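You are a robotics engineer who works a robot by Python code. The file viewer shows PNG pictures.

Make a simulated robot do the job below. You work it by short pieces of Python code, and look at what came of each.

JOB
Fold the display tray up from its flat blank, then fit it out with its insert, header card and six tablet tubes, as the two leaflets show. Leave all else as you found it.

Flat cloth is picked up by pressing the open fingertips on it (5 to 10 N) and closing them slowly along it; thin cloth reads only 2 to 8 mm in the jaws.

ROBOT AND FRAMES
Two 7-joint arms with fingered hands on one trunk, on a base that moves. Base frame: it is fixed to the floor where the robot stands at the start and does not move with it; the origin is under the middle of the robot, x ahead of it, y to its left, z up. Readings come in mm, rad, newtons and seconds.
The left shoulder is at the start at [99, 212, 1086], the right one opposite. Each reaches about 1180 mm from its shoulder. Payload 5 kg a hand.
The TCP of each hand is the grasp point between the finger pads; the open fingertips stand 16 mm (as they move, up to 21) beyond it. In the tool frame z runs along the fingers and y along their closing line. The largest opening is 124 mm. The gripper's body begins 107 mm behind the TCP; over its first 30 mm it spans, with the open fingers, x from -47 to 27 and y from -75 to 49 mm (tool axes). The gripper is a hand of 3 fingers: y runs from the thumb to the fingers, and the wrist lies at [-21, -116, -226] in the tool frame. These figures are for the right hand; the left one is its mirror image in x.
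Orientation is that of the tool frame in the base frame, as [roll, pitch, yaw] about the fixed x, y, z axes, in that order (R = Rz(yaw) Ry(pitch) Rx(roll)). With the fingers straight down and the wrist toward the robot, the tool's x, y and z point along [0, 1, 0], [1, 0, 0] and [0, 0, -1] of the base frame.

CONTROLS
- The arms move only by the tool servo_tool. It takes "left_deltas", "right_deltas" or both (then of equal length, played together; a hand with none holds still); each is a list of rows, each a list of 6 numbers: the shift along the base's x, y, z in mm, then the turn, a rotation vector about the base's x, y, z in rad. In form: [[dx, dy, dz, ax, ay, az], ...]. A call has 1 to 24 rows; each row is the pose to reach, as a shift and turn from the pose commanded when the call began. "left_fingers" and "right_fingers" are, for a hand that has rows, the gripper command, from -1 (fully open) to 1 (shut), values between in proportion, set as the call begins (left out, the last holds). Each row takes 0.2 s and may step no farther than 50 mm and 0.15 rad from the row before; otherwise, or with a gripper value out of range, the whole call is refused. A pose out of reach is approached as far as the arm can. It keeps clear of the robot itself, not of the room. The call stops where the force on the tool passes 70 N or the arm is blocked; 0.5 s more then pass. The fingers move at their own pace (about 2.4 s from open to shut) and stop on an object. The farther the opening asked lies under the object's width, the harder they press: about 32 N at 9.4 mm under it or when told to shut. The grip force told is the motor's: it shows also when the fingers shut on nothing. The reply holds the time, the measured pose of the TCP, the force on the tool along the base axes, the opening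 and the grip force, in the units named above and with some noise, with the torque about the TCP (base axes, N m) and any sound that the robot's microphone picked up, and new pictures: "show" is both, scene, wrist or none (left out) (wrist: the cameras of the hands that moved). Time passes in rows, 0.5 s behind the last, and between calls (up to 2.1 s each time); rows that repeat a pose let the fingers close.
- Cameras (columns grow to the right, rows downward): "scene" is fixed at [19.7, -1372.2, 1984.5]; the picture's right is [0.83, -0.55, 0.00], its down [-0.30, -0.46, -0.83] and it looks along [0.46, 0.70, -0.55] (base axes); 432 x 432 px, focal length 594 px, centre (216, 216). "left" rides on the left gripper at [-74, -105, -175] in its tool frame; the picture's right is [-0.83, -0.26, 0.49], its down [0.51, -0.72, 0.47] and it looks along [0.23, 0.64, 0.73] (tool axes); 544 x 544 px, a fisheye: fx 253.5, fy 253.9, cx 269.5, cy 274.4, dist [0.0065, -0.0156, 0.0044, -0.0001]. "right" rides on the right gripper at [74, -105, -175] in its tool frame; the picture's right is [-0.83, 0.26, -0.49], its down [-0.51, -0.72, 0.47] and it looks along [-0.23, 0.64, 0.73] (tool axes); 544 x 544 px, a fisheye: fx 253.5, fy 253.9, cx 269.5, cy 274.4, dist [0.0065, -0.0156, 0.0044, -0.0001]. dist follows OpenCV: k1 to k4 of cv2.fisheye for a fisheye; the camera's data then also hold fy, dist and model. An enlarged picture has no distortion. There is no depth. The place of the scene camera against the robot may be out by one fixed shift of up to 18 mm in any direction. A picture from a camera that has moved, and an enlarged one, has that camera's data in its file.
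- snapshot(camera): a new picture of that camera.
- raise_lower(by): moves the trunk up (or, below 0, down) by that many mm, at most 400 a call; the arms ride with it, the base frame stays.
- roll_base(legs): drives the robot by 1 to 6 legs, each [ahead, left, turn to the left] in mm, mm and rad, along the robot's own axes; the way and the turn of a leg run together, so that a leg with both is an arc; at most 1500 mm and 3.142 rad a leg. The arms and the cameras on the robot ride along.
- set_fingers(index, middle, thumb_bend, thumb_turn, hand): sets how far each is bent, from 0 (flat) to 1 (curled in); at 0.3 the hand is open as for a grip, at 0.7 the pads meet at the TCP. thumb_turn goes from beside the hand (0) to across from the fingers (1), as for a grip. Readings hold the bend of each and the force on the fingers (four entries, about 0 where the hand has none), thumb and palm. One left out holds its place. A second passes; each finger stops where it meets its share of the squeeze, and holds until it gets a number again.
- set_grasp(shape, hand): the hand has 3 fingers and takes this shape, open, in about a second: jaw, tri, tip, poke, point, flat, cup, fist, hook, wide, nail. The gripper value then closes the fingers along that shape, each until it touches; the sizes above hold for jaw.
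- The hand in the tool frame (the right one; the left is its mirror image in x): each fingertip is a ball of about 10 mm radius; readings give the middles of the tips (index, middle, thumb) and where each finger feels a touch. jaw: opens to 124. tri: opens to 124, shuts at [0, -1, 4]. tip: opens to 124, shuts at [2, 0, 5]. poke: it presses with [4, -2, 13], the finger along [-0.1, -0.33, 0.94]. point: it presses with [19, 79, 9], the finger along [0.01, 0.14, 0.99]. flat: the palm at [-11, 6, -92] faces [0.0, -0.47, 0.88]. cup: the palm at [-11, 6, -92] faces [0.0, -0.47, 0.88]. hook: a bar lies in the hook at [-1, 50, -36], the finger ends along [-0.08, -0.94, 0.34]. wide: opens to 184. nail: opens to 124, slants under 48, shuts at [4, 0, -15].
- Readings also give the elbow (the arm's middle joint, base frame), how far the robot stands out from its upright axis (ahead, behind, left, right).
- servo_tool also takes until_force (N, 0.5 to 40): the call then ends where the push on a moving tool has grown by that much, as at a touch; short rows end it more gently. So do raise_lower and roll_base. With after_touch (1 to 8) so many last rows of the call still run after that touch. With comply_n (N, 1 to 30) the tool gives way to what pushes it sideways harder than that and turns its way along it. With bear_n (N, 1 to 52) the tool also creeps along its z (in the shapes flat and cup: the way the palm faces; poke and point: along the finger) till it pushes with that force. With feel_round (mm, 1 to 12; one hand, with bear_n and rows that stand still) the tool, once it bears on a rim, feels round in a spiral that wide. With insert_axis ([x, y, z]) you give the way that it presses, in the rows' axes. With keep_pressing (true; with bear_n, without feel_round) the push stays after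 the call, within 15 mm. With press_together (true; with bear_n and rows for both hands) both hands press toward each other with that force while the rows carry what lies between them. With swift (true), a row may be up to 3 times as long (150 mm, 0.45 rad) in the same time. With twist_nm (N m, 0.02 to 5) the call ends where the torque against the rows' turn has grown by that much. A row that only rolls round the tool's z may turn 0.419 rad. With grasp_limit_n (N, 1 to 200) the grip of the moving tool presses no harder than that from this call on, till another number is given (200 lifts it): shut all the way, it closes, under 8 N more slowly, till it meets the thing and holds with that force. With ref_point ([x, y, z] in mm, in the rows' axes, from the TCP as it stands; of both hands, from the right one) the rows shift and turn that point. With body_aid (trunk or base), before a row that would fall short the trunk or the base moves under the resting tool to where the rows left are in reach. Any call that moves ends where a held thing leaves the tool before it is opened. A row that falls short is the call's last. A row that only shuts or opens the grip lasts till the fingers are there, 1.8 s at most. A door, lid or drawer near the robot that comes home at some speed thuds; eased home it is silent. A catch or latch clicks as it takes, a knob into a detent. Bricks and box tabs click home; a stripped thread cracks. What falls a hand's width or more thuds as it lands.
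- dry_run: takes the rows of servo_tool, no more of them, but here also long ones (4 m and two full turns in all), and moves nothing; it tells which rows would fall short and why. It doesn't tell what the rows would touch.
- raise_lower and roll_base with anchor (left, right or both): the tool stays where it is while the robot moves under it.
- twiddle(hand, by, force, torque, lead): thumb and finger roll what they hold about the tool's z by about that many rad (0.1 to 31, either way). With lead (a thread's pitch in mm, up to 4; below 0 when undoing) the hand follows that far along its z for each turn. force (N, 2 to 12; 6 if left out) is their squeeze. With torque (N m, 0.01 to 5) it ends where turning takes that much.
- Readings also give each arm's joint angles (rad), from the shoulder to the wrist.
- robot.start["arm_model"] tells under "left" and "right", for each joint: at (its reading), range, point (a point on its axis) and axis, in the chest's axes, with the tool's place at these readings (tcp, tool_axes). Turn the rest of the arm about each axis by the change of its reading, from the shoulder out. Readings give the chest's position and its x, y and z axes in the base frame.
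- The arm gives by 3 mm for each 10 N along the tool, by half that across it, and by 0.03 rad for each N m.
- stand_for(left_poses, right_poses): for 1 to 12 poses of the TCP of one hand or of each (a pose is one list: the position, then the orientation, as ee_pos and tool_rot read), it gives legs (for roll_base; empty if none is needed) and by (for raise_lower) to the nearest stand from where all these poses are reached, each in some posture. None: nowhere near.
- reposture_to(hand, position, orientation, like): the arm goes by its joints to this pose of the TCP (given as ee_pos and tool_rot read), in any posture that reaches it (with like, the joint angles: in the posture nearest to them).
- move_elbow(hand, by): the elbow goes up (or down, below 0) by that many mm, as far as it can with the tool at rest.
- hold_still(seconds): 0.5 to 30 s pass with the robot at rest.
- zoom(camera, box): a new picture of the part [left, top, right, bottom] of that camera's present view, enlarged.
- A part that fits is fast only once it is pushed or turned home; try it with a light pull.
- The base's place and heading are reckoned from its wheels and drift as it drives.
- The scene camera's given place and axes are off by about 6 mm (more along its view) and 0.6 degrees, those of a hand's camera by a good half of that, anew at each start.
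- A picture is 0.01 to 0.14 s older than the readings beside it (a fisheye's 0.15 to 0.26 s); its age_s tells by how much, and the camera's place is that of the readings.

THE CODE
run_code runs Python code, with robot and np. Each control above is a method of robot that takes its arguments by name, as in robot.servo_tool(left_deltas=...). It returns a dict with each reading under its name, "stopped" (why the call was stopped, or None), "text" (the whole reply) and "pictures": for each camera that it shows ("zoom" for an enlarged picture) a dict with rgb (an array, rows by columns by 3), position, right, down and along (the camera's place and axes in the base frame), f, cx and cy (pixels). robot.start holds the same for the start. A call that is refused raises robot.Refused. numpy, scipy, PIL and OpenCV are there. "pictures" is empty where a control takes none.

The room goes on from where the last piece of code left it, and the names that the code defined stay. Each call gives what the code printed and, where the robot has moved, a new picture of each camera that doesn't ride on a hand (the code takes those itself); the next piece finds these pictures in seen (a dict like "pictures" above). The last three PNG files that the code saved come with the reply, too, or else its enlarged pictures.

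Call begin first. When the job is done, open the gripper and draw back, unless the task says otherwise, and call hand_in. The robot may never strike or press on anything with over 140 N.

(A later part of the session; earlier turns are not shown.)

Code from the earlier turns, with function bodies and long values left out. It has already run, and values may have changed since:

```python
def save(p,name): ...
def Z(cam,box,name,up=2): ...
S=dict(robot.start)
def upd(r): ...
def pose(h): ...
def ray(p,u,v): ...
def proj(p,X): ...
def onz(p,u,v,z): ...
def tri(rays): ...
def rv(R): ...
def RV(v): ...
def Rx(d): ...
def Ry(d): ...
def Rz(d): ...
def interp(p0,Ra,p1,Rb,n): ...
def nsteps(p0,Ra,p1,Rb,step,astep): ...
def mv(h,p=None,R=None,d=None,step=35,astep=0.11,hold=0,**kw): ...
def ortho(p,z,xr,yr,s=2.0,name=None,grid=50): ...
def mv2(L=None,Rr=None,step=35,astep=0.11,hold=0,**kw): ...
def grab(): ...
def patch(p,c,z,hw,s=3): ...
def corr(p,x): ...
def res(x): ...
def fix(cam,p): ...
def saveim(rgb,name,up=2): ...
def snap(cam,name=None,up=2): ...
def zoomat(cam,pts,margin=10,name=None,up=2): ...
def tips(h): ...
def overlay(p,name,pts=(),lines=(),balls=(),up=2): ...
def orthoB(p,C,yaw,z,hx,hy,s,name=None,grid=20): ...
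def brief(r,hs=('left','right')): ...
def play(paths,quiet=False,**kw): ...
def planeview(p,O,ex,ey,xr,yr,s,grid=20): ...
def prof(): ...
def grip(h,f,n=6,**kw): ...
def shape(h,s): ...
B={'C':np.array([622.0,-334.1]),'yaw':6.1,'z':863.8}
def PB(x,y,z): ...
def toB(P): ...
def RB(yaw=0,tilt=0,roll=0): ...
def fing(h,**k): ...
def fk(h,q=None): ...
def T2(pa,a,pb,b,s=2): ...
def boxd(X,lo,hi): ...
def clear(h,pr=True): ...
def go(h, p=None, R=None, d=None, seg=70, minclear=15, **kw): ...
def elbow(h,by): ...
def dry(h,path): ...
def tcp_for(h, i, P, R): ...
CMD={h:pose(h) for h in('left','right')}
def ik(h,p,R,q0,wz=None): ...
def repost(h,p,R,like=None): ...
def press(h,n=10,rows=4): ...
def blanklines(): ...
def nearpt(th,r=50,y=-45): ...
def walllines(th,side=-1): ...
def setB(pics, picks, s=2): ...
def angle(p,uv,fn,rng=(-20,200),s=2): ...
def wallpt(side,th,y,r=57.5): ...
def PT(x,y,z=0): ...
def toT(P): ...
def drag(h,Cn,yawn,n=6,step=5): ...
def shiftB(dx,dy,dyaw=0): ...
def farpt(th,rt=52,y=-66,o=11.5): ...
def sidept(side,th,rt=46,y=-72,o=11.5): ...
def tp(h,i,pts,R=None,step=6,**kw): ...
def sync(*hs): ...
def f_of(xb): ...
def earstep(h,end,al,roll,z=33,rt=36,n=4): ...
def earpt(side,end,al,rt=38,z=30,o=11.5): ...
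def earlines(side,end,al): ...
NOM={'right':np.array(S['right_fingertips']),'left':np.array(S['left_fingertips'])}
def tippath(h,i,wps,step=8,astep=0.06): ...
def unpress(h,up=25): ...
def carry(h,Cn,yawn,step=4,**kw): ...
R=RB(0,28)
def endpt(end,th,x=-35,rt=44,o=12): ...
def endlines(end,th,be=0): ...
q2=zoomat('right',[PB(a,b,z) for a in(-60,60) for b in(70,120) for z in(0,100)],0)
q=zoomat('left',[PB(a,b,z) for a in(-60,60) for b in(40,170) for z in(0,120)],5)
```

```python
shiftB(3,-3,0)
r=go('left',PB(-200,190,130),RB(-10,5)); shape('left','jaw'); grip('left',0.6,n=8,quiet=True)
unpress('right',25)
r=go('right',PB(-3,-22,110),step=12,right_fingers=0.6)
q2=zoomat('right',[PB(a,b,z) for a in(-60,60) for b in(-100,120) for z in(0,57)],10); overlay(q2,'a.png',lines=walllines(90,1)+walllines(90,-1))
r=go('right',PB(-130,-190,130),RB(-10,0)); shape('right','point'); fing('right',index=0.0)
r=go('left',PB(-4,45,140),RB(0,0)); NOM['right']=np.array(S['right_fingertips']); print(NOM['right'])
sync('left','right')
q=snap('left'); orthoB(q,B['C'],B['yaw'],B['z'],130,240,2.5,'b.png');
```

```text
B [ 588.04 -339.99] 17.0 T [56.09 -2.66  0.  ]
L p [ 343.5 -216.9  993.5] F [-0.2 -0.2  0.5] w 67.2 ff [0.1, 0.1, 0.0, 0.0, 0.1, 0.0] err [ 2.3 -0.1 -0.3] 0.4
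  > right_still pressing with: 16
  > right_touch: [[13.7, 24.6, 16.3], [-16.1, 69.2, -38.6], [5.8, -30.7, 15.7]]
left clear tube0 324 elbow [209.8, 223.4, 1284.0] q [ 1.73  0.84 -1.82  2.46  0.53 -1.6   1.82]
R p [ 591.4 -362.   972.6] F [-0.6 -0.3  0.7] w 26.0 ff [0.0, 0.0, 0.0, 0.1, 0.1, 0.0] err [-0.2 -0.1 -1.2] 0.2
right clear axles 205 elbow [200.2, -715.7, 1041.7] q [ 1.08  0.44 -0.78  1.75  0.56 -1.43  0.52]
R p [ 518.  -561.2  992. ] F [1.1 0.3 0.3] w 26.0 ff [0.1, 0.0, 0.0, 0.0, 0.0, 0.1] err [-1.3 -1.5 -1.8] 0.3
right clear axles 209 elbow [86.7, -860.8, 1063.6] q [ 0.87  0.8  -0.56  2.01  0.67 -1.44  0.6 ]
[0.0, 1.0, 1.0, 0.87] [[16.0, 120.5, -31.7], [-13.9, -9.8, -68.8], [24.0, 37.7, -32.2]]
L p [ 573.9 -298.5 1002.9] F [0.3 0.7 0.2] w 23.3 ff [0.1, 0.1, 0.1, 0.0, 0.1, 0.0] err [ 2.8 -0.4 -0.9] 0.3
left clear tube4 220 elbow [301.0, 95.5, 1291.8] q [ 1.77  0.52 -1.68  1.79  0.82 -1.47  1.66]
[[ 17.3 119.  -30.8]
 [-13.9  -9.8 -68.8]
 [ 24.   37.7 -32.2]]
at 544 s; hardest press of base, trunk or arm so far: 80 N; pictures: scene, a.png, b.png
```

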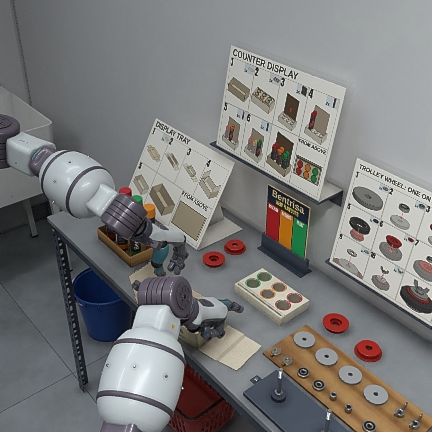

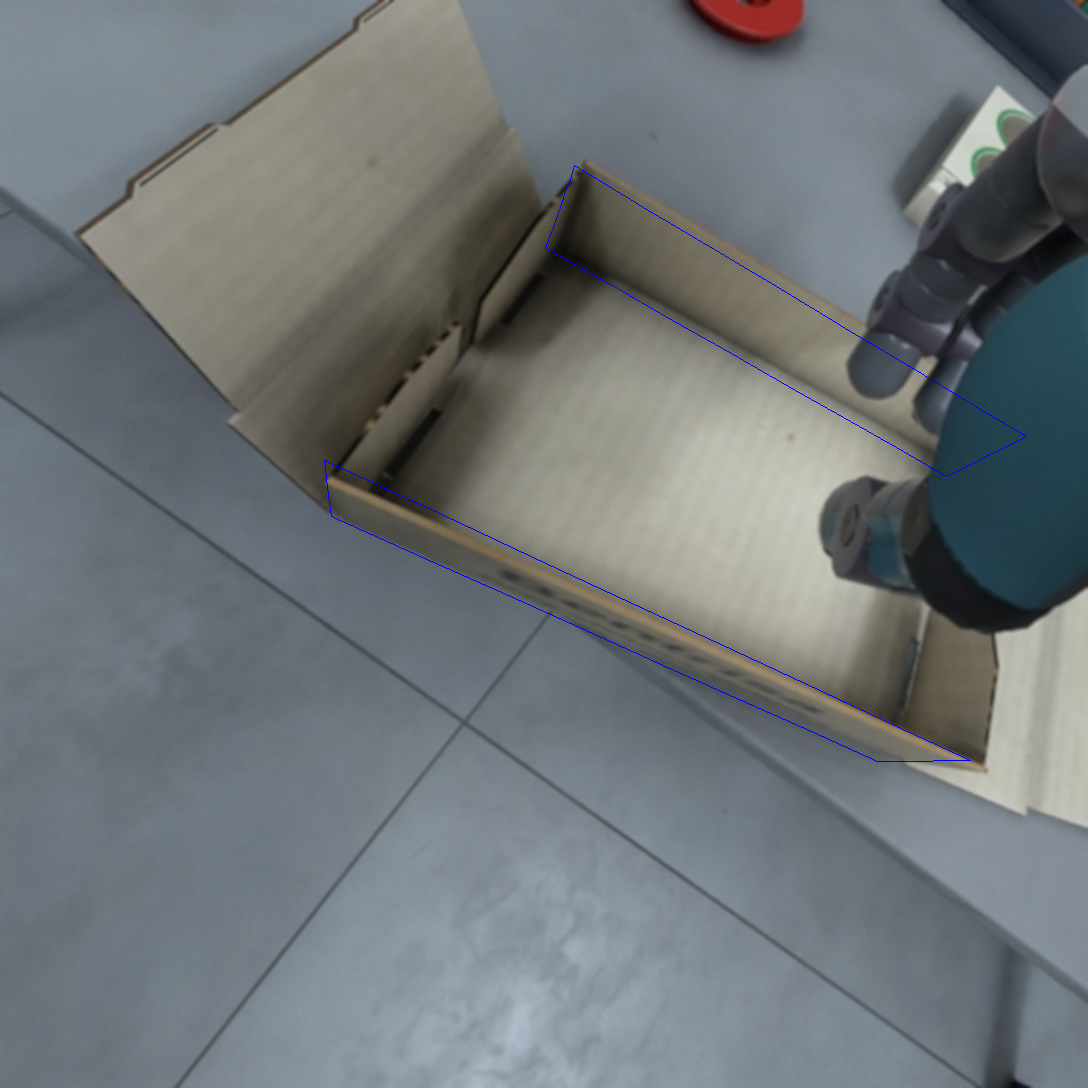

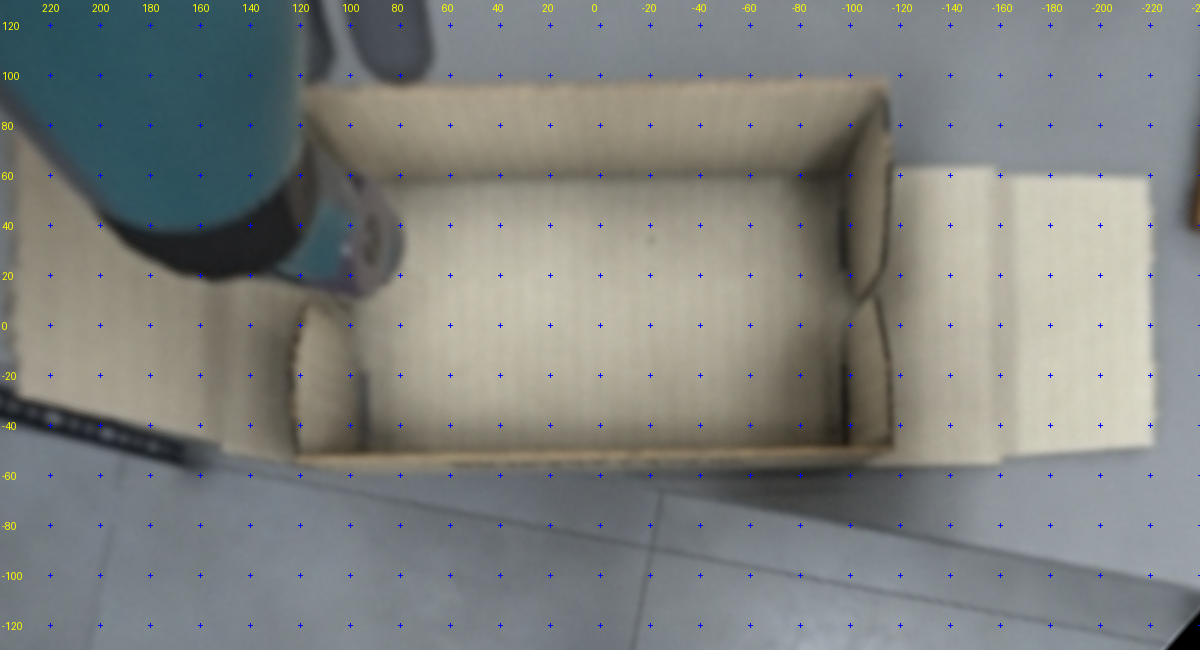

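```python
shiftB(1.5,-1,1.0)
r=mv('left',PB(-3,48,70),RB(0,0),step=15,quiet=True)
r=mv('left',PB(-3,48,19),RB(0,0),step=5); clear('left')
R=RB(5,-12)
r=go('right',tcp_for('right',0,PB(35,-190,60),R),R)
tp('right',0,[PB(35,-190,12),PB(35,-190,-2)],R,step=4)
piv=PB(-3,48,0); pl_,Rl=CMD['left']; pr_,Rr_=CMD['right']; n=18; ang=-21
L=[(pl_,Rz(ang*i/n)@Rl) for i in range(1,n+1)]
Rp=[(piv+Rz(ang*i/n)@(pr_-piv),Rz(ang*i/n)@Rr_) for i in range(1,n+1)]
r=play({'left':L,'right':Rp})
B['C']=(piv+Rz(-19)@(PB(0,0,0)-piv))[:2]; B['yaw']-=19
r=mv('right',d=[0,0,55],step=10)
q=snap('left'); orthoB(q,B['C'],B['yaw'],B['z'],130,240,2.5,'b.png');
```

```text
B [ 589.77 -340.5 ] 18.0 T [57.75 -3.36  0.  ]
L p [ 570.5 -296.5  885. ] F [-0.5 -0.6 -0.2] w 23.3 ff [0.0, 0.0, 0.0, 0.0, 0.1, 0.0] err [-1.6 -0.7  2.2] 0.2
left clear table 144 elbow [295.9, 85.3, 1233.3] q [ 1.64  0.49 -1.76  1.71  0.66 -1.38  1.74]
R p [ 576.  -573.6  919.5] F [-0.3  0.  -0.3] w 66.5 ff [0.0, 0.0, 0.0, 0.0, 0.1, 0.1] err [0.5 0.7 1.1] 0.5
right clear axles 106 elbow [142.7, -828.6, 1071.7] q [ 1.02  0.7  -0.68  1.63  0.89 -1.4   0.16]
r [  35.8 -193.1    4.1] F [-0.2 -0.8  8. ] [8.0, 0.1, 0.0, 0.0, 0.1, 0.0] [[14.7, 120.6, -23.9], None, None]
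L p [ 571.4 -296.7  884. ] F [ 0.2 -0.1 -0.4] w 23.3 ff [0.0, 0.0, 0.0, 0.0, 0.0, 0.1] err [-0.7 -0.9  1.2] 0.2
R p [ 477.2 -556.2  856.2] F [-0.2  0.2 -0.8] w 73.7 ff [0.8, 0.0, 0.0, 0.0, 0.1, 0.0] err [ 1.8  0.8 -0.2] 0.6
  > right_touch: [[21.6, 128.0, -32.0], -, -]
R p [ 476.3 -556.5  911.3] F [-0.5  0.1 -0.5] w 66.2 ff [0.0, 0.0, 0.0, 0.1, 0.1, 0.0] err [ 0.9  0.5 -0.1] 0.3
at 560 s; hardest press of base, trunk or arm so far: 80 N; pictures: scene, b.png
```

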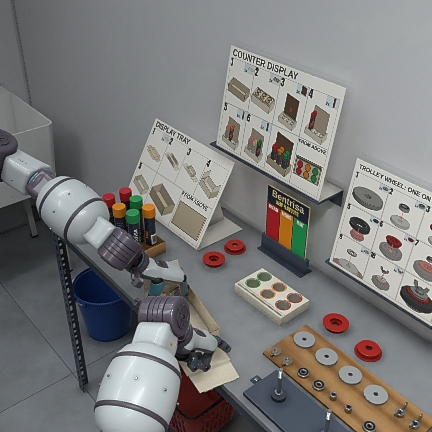

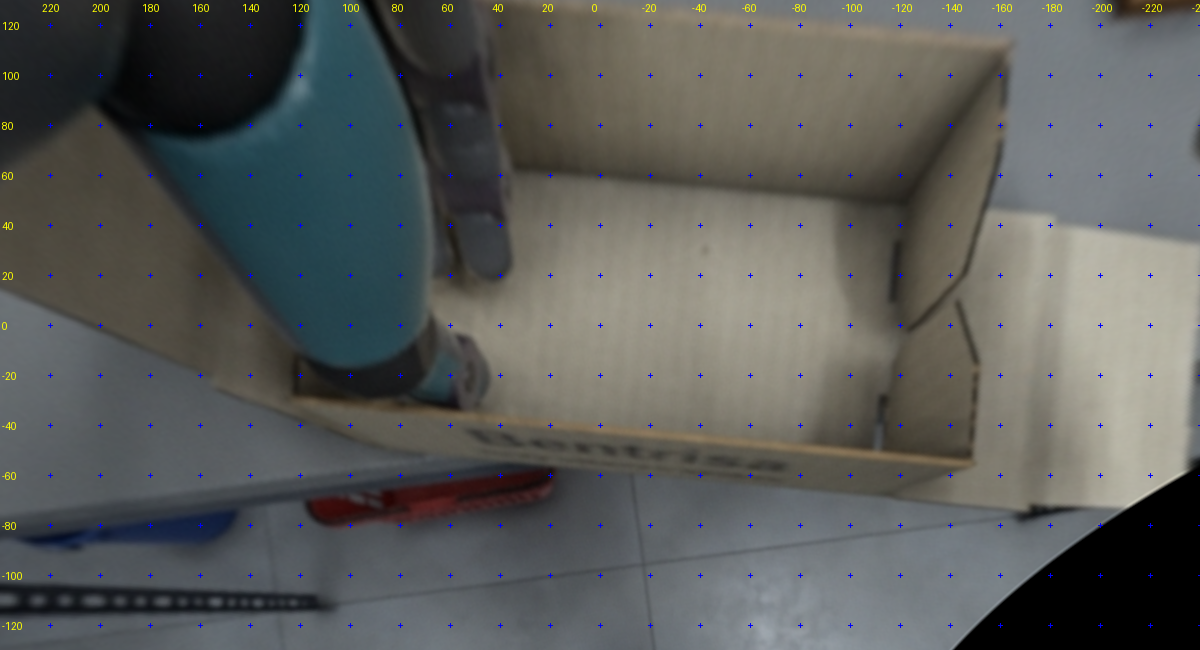

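```python
shiftB(0.6,-18.7,-5.4)
r=mv('left',PB(-3,52,17),RB(0,0),step=3,quiet=True); press('left',16); print(toT(tips('left')))
sync('right')
tp('right',0,[PB(-60,-165,70)],RB(0,5),step=15)
R=RB(0,28)
tp('right',0,[PB(-105,-146,40),PB(-105,-146,-22)],R,step=15); clear('right')
print(toT(PB(-45,-146,0)))
tp('right',0,[PB(-45,-146,-22),PB(-45,-146,16)],R,step=5)
tp('right',0,[endpt(-1,40,-40),endpt(-1,50),endpt(-1,60),endpt(-1,70)],RB(0,22),step=4)
for th in(80,86,91):
    tp('right',0,[endpt(-1,th,-30)],RB(0,20),step=3)
    if S['right_finger forces'][0]>2.5: break
upd(robot.hold_still(seconds=6))
q=zoomat('left',[PB(a,b,z) for a in(-60,60) for b in(-70,-110) for z in(0,80)],0); overlay(q,'a.png',lines=endlines(-1,90),balls=tips('right'))
q2=zoomat('right',[PB(a,b,z) for a in(-60,60) for b in(-40,-170) for z in(0,120)],5); overlay(q2,'b.png',lines=endlines(-1,90),balls=tips('right'))
```

```text
B [ 574.52 -362.53] -6.4 T [ 40.17 -23.58   0.  ]
L p [ 576.7 -311.3  877.9] F [-1.4  1.4 17.8] w 25.8 ff [3.6, 0.9, 0.1, 0.0, 13.1, 0.0] err [-0.6 -0.8 -2.9] 0.1
  > left_mean force: [-0.68, 0.77, 11.27]
  > left_still pressing with: 16
  > left_touch: [[-13.2, 21.8, 15.7], [9.8, 19.4, 16.0], [-4.2, -27.4, 15.8]]
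  > right_mean force: [0.02, -0.14, 0.15]
[[67.13 14.38  9.28]
 [72.67 37.12  9.5 ]
 [25.78 32.82 11.11]]
r [ -58.5 -166.3   71. ] F [-0.6 -0.8 -0.6] [0.0, 0.1, 0.0, 0.0, 0.0, 0.1] None
r [-103.7 -148.2  -22. ] F [-0.3  0.  -0.3] [0.0, 0.0, 0.1, 0.1, 0.0, 0.0] None
right clear table 256 elbow [-126.9, -837.1, 959.9] q [ 0.23  0.74 -0.77  2.1  -0.64 -1.05  1.38]
[ -35.83 -156.12    0.  ]
r [ -42.6 -148.9   14.5] F [ 0.5 -0.6 -0.5] [0.9, 0.0, 0.0, 0.0, 0.0, 0.1] [[21.6, 109.7, -49.4], None, None]
r [ -36.6 -140.9   27.7] F [-0.4 -0.9  0.3] [0.5, 0.1, 0.1, 0.1, 0.0, 0.1] [[18.2, 98.1, -50.0], None, None]
r [ -30.5 -131.6   38.7] F [-0.7  0.   0.7] [0.5, 0.1, 0.0, 0.1, 0.0, 0.0] [[18.6, 99.3, -55.7], None, None]
r [ -29.3 -128.5   38.1] F [-0.4 -0.3 -0.3] [0.4, 0.0, 0.0, 0.1, 0.1, 0.0] [[17.9, 92.8, -49.6], None, None]
r [ -29.8 -123.5   37.9] F [ 0.2  0.4 -0.1] [0.4, 0.1, 0.0, 0.0, 0.1, 0.1] [[20.3, 96.1, -50.3], None, None]
at 585 s; hardest press of base, trunk or arm so far: 80 N; pictures: scene, a.png, b.png
```

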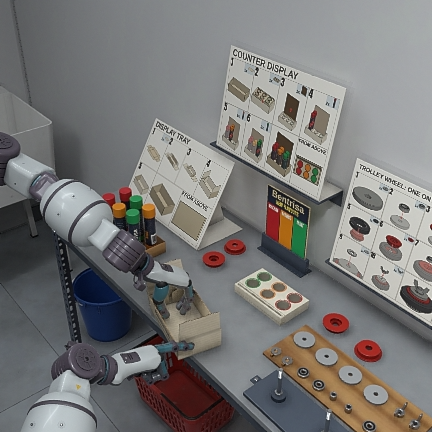

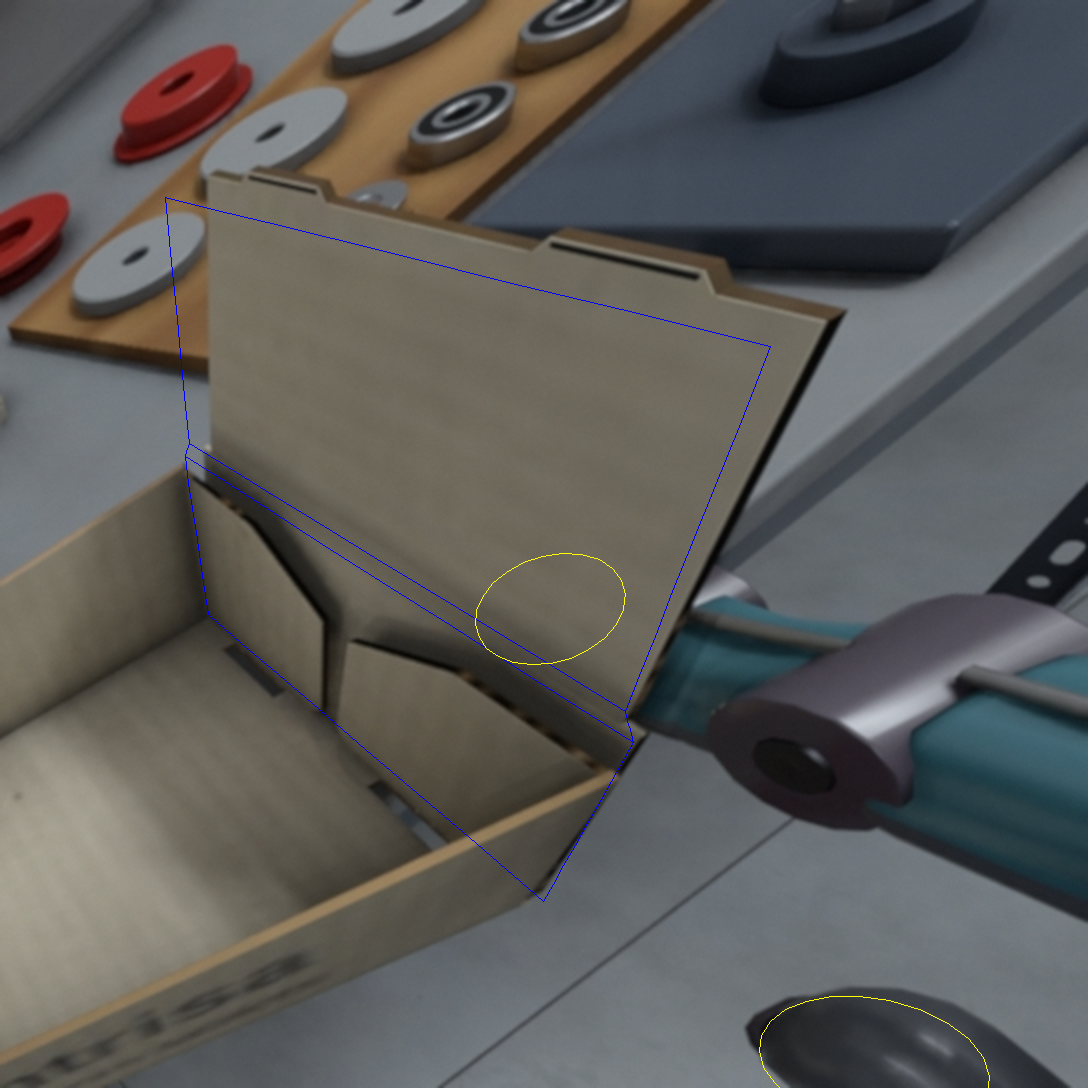

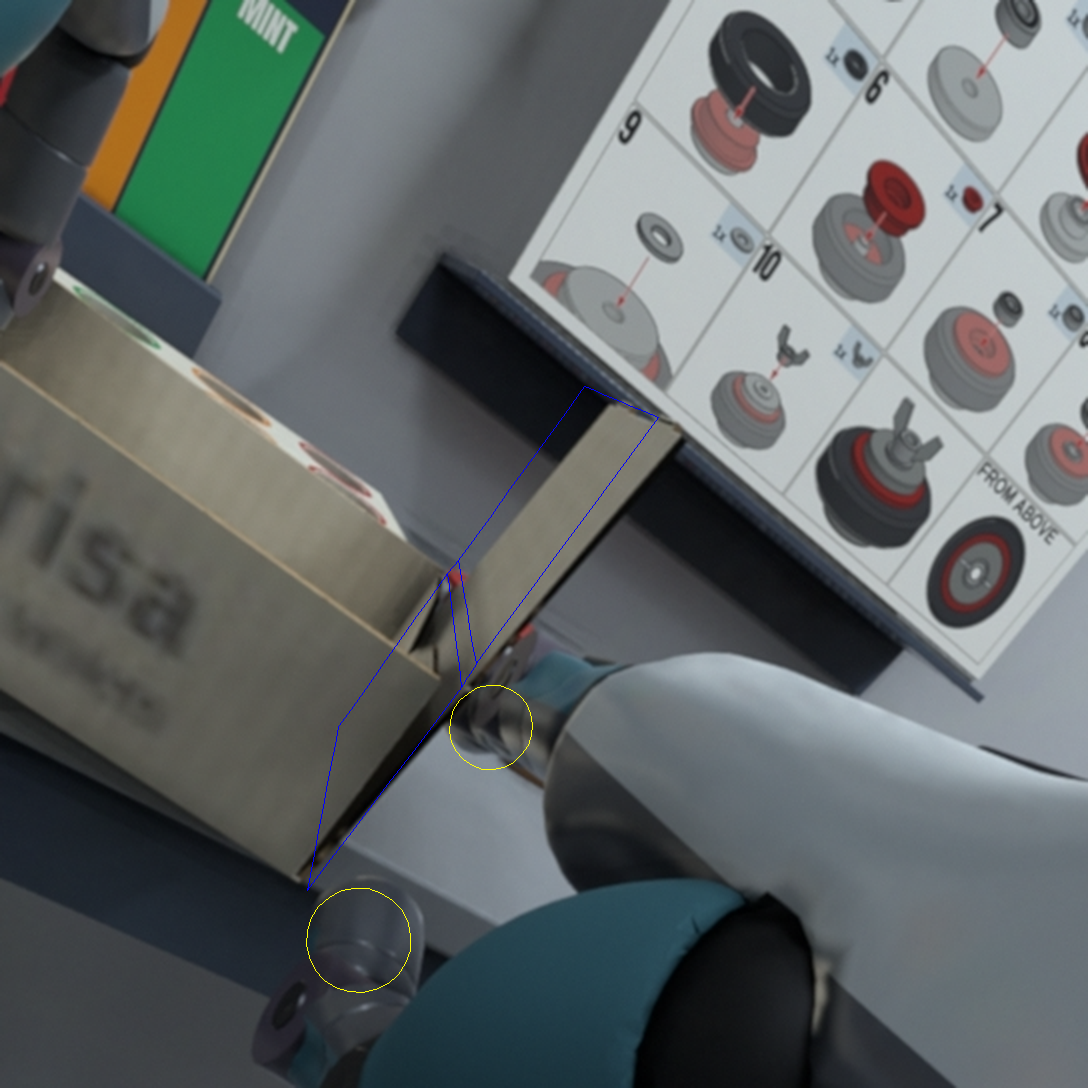

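```python
tp('right',0,[endpt(-1,97,-30)],RB(0,20),step=3); upd(robot.hold_still(seconds=6))
tp('right',0,[endpt(-1,75,-35),endpt(-1,55,-40),PB(-110,-160,40)],RB(0,20),step=8)
r=go('right',PB(-170,-250,130),RB(40,10))
shape('right','jaw'); grip('right',0.3,n=8,quiet=True); sync('right'); NOM['right']=np.array(S['right_fingertips']); print(NOM['right'])
q=zoomat('left',[PB(a,b,z) for a in(-60,60) for b in(-70,-130) for z in(0,100)],0); overlay(q,'a.png',lines=endlines(-1,65)+walllines(90,1)+walllines(90,-1))
r=go('right',PB(-20,-220,140),RB(80,20))
q2=zoomat('right',[PB(a,b,z) for a in(-60,60) for b in(-40,-170) for z in(0,120)],5); overlay(q2,'b.png',lines=endlines(-1,65)+walllines(90,1)+walllines(90,-1),balls=tips('right'))
```

```text
r [ -25.8 -118.3   50.3] F [ 0.6 -1.2 -0.1] [0.4, 0.0, 0.0, 0.0, 0.1, 0.0] [[19.9, 98.2, -54.8], None, None]
r [-106.5 -160.4   40.1] F [-0.4  0.6  0.5] [0.1, 0.0, 0.0, 0.0, 0.1, 0.0] None
R p [ 379.5 -592.8  993.2] F [-0.2  0.5 -0.4] w 66.9 ff [0.0, 0.0, 0.0, 0.0, 0.0, 0.0] err [ 1.8 -0.8 -0.6] 0.4
  > left_still pressing with: 16
  > left_touch: [[-12.7, 22.7, 16.1], -, [-4.1, -28.1, 15.9]]
right clear axles 288 elbow [-54.5, -996.7, 1237.6] q [ 0.74  1.37 -0.72  2.28  0.98 -0.71  0.39]
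[[  7.   31.4   4.5]
 [-15.6  31.9   5.5]
 [ -0.6 -32.7   3.8]]
R p [ 529.2 -578.3 1003.4] F [-0.5  0.6  0.1] w 43.4 ff [0.1, 0.0, 0.1, 0.0, 0.1, 0.0] err [-0.9  0.6 -0.4] 0.3
  > left_still pressing with: 16
  > left_touch: [[-13.5, 22.8, 15.6], -, [-5.7, -27.5, 17.0]]
right clear axles 132 elbow [84.4, -909.5, 1130.5] q [ 1.02  0.96 -0.71  1.6   1.94 -1.09 -1.03]
at 608 s; hardest press of base, trunk or arm so far: 80 N; pictures: scene, a.png, b.png
```

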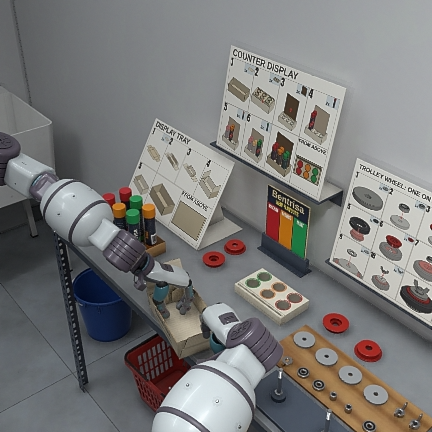

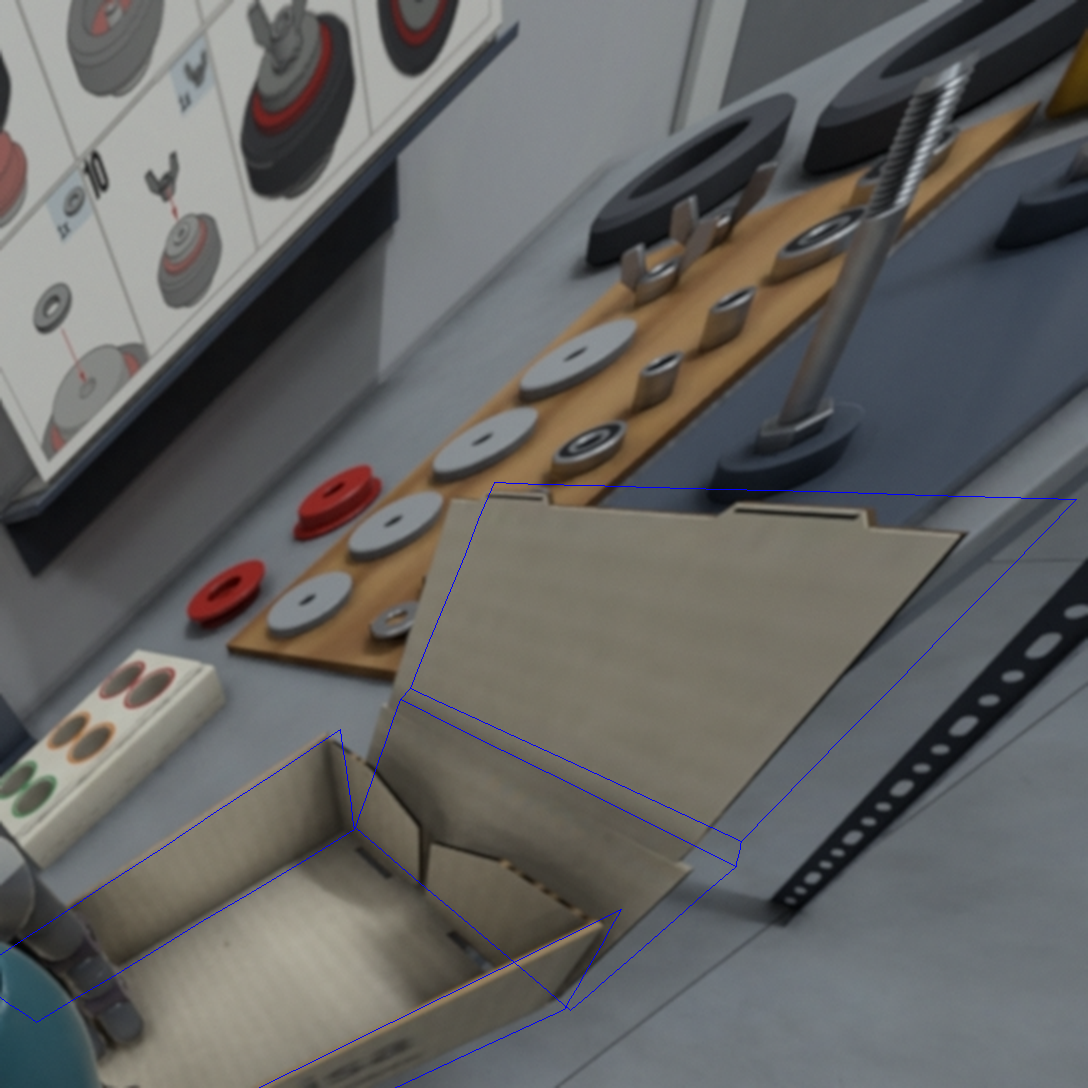

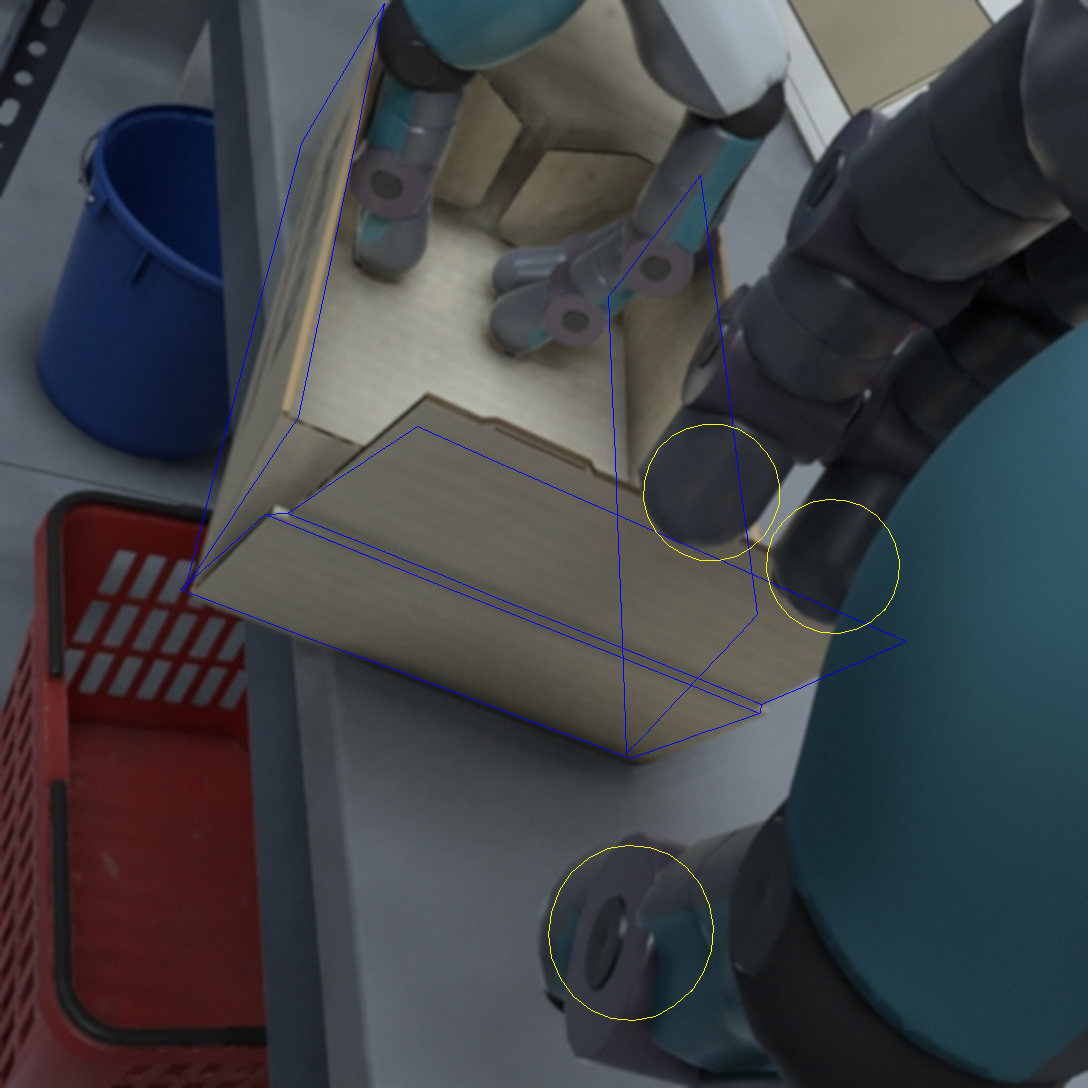

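```python
shiftB(1.5,1,0)
def UZ(end,u,z,x=0): return PB(x,end*(101-u),z)
def flapball(be,d=38,o=12):
    b=np.radians(be); u0=5*min(be/90,1); z0=62-4*min(be/120,1)
    return u0+d*np.sin(b)-o*np.cos(b), z0+d*np.cos(b)+o*np.sin(b)
def uz(end,h):
    t=toB(tips(h)); return np.stack([101-end*t[:,1],t[:,2],t[:,0]],1).round(1)
def rollstep(h,end,pts,tilt,step=4,**kw):
    R=RB(-end*90,tilt); x=-9
    r=play({h:tippath(h,0,[(UZ(end,u,z,x),R) for u,z in pts],step=step,astep=0.05)},quiet=True,**kw)
    print(uz(end,h).tolist(),'F',(np.array(S[h+'_ft_force'])@Rz(B['yaw'])).round(1),S[h+'_finger forces'],S[h+'_gripper_width'])
    brief(r,[]); return r
rollstep('right',-1,[(-72,130)],28,step=12)
rollstep('right',-1,[(-68,88)],28,step=8); clear('right')
rollstep('right',-1,[(-45,94),(-25,98),(-13,99)],28)
rollstep('right',-1,[flapball(b) for b in(15,30,45)],28)
q=zoomat('left',[PB(a,b,z) for a in(-60,60) for b in(-50,-130) for z in(0,100)],0); overlay(q,'a.png',balls=tips('right'))
rollstep('right',-1,[flapball(b) for b in(60,70,80)],28)
q=zoomat('left',[PB(a,b,z) for a in(-60,60) for b in(-50,-130) for z in(0,100)],0); overlay(q,'b.png',lines=endlines(-1,90,80),balls=tips('right'))
q2=zoomat('right',[PB(a,b,z) for a in(-60,60) for b in(-30,-130) for z in(0,80)],5); overlay(q2,'c.png',lines=endlines(-1,90,80),balls=tips('right'))
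```

```text
B [ 576.12 -361.71] -6.4 T [ 41.85 -22.94   0.  ]
[[-69.6, 128.9, -9.6], [-68.5, 128.3, 13.0], [-126.3, 99.1, -1.6]] F [-0.5 -0.4 -0.2] [0.0, 0.0, 0.0, 0.0, 0.0, 0.1] 43.4
  > left_still pressing with: 16
  > left_touch: [[-12.4, 22.0, 16.5], -, [-4.1, -27.3, 16.1]]
[[-67.1, 88.1, -8.3], [-66.1, 87.5, 14.3], [-124.1, 58.9, -0.4]] F [-0.2  1.  -0.2] [0.0, 0.0, 0.0, 0.0, 0.0, 0.1] 43.4
  > left_still pressing with: 16
  > left_touch: [[-13.5, 22.6, 15.9], -, [-4.7, -27.0, 16.6]]
right clear axles 39 elbow [117.5, -859.7, 1092.3] q [ 1.01  0.8  -0.71  1.34  2.08 -1.24 -1.37]
[[-11.9, 97.5, -9.8], [-10.9, 96.9, 12.8], [-69.0, 68.3, -2.0]] F [ 0.2 -1.  -0.3] [0.1, 0.3, 0.0, 0.0, 0.1, 0.0] 43.4
  > left_still pressing with: 16
  > left_touch: [[-13.6, 22.3, 16.8], -, [-5.4, -28.4, 16.3]]
[[20.9, 96.7, -11.2], [21.9, 96.1, 13.6], [-35.3, 67.7, -1.6]] F [ 0.9 -0.7  1.2] [1.4, 0.0, 0.0, 0.0, 0.0, 0.0] 43.4
  > left_still pressing with: 16
  > left_touch: [[-14.2, 22.5, 15.9], -, [-6.0, -27.6, 16.0]]
  > right_touch: [[14.0, 31.4, 15.6], -, -]
[[42.7, 77.0, -9.2], [41.9, 76.8, 14.7], [-15.3, 48.3, -0.5]] F [-0.2 -1.   0.5] [0.0, 0.9, 0.0, 0.1, 0.0, 0.0] 43.7
  > left_still pressing with: 16
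  > left_touch: [[-14.4, 21.8, 15.7], -, [-5.6, -27.8, 16.8]]
  > right_touch: [-, [-13.9, 28.8, 16.2], -]
at 619 s; hardest press of base, trunk or arm so far: 80 N; pictures: scene, a.png, b.png, c.png
```

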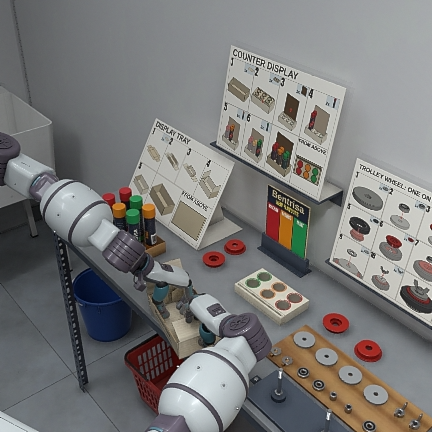

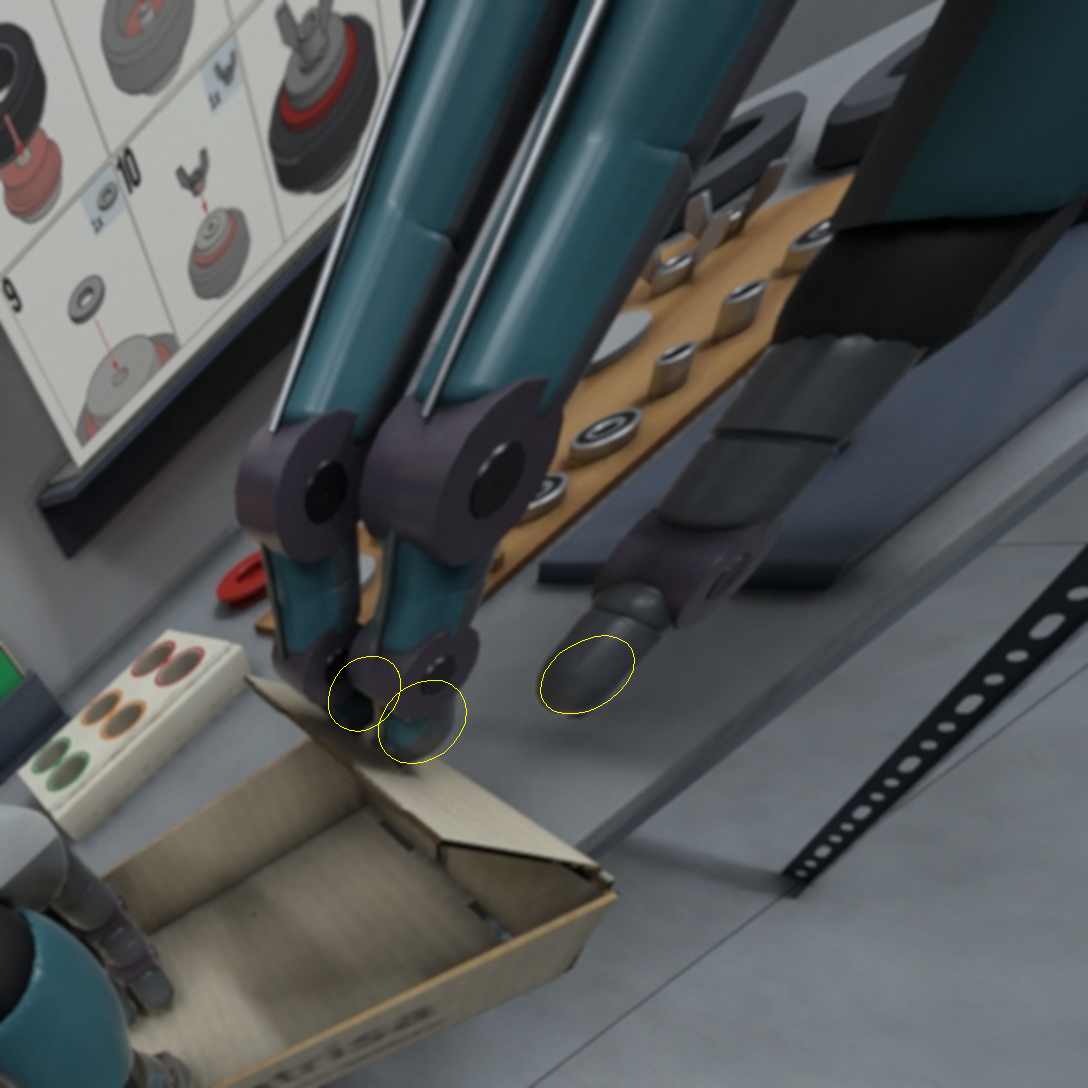

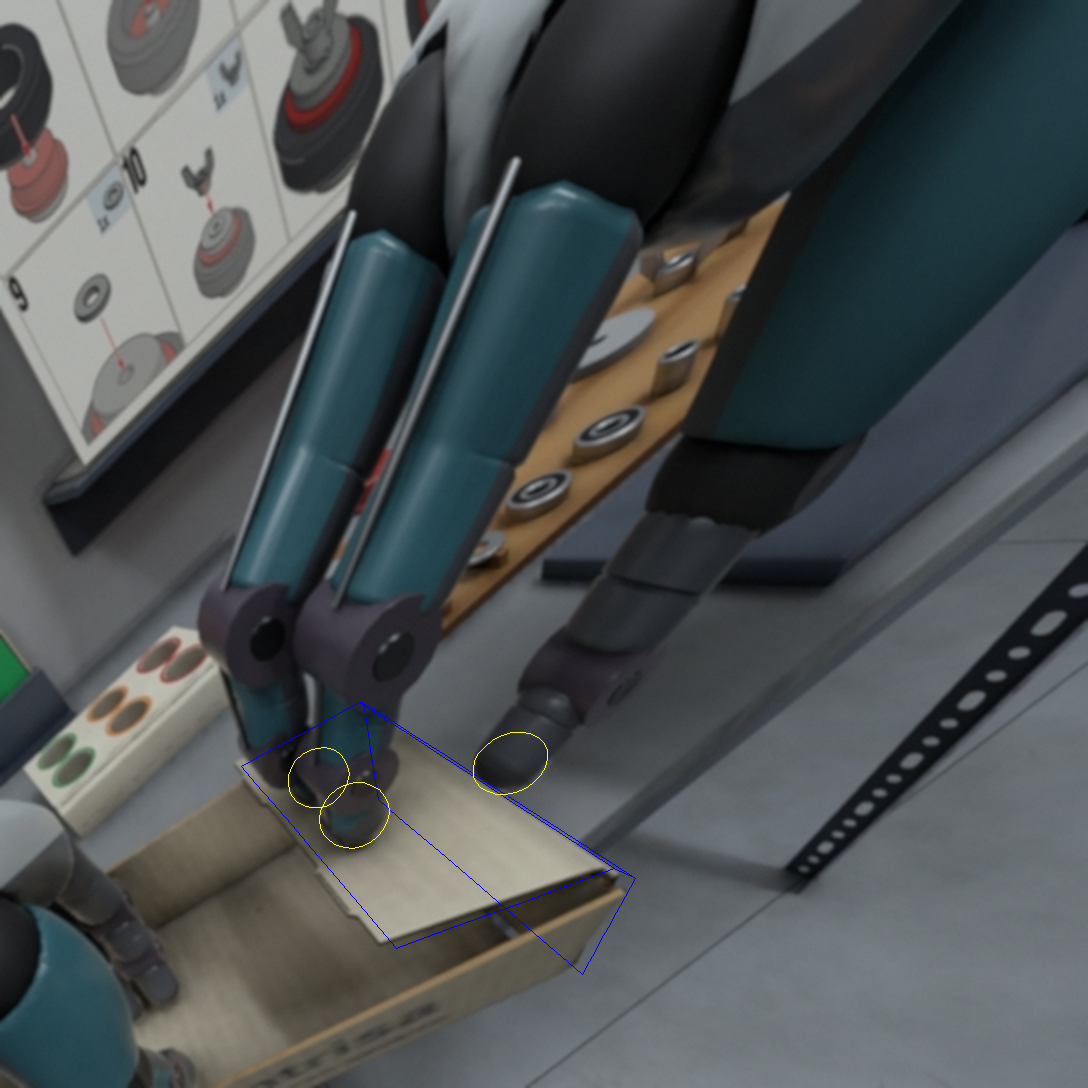

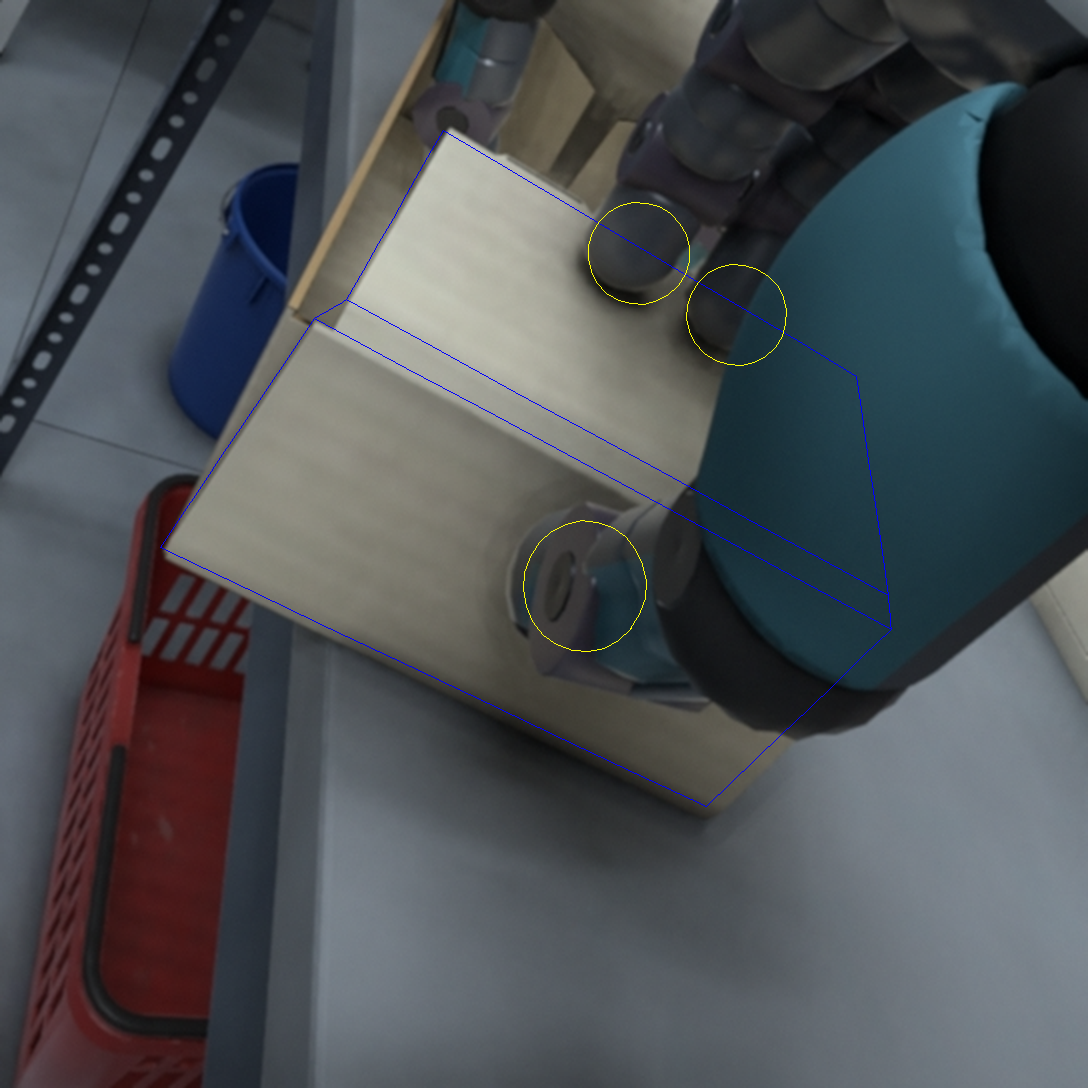

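```python
def pinchstep(h,end,be,zt,ut=-12.5,d=38,n=4,**kw):
    iu,iz=flapball(be,d); D=np.hypot(iu-ut,iz-zt); tilt=np.degrees(np.arctan2(iz-zt,iu-ut))
    R=RB(-end*90,tilt); p=UZ(end,(iu+ut)/2,(iz+zt)/2,-2)-R@[0,-0.5,4.2]; f=min(1,0.3+(64.1-D)/65)
    p0,Ra=CMD[h]; path=interp(p0,Ra,p,R,max(n,nsteps(p0,Ra,p,R,4,0.04)))
    r=play({h:path},quiet=True,**{h+'_fingers':float(f)},**kw)
    print(be,round(f,2),uz(end,h)[:,:2].tolist(),'F',(np.array(S[h+'_ft_force'])@Rz(B['yaw'])).round(1),S[h+'_finger forces'],S[h+'_gripper_width'])
    for l in r['text'].split('\n'):
        if 'sound' in l or 'click' in l or 'heard' in l: print('  >>',l)
    return r
for be,zt in[(92,41),(105,36),(120,32),(135,29)]:
    r=pinchstep('right',-1,be,zt,grasp_limit_n=10)
    if max(S['right_finger forces'])>6: break
q=zoomat('left',[PB(a,b,z) for a in(-60,60) for b in(-50,-120) for z in(0,70)],0); overlay(q,'b.png',lines=endlines(-1,90,135),balls=tips('right'))
q2=zoomat('right',[PB(a,b,z) for a in(-60,60) for b in(-30,-130) for z in(0,80)],5); overlay(q2,'c.png',balls=tips('right'))
```

```text
92 0.32 [[45.2, 67.9], [44.2, 67.7], [-12.2, 40.2]] F [0.  0.  1.4] [0.0, 0.9, 0.0, 0.0, 0.1, 0.0] 42.0
105 0.33 [[47.8, 59.7], [47.1, 59.9], [-11.4, 36.0]] F [0.1 0.4 1.5] [0.1, 1.0, 0.0, 0.0, 0.0, 0.0] 41.8
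120 0.38 [[40.2, 47.8], [42.6, 48.2], [-9.8, 32.3]] F [ 0.6 -2.4  3.2] [0.8, 0.3, 0.0, 0.1, 3.0, 0.0] 33.8
135 0.46 [[37.6, 37.4], [39.5, 39.1], [-9.3, 31.3]] F [ 0.5 -2.4  2.4] [1.4, 0.1, 0.0, 0.0, 2.4, 0.1] 31.6
at 624 s; hardest press of base, trunk or arm so far: 80 N; pictures: scene, b.png, c.png
```

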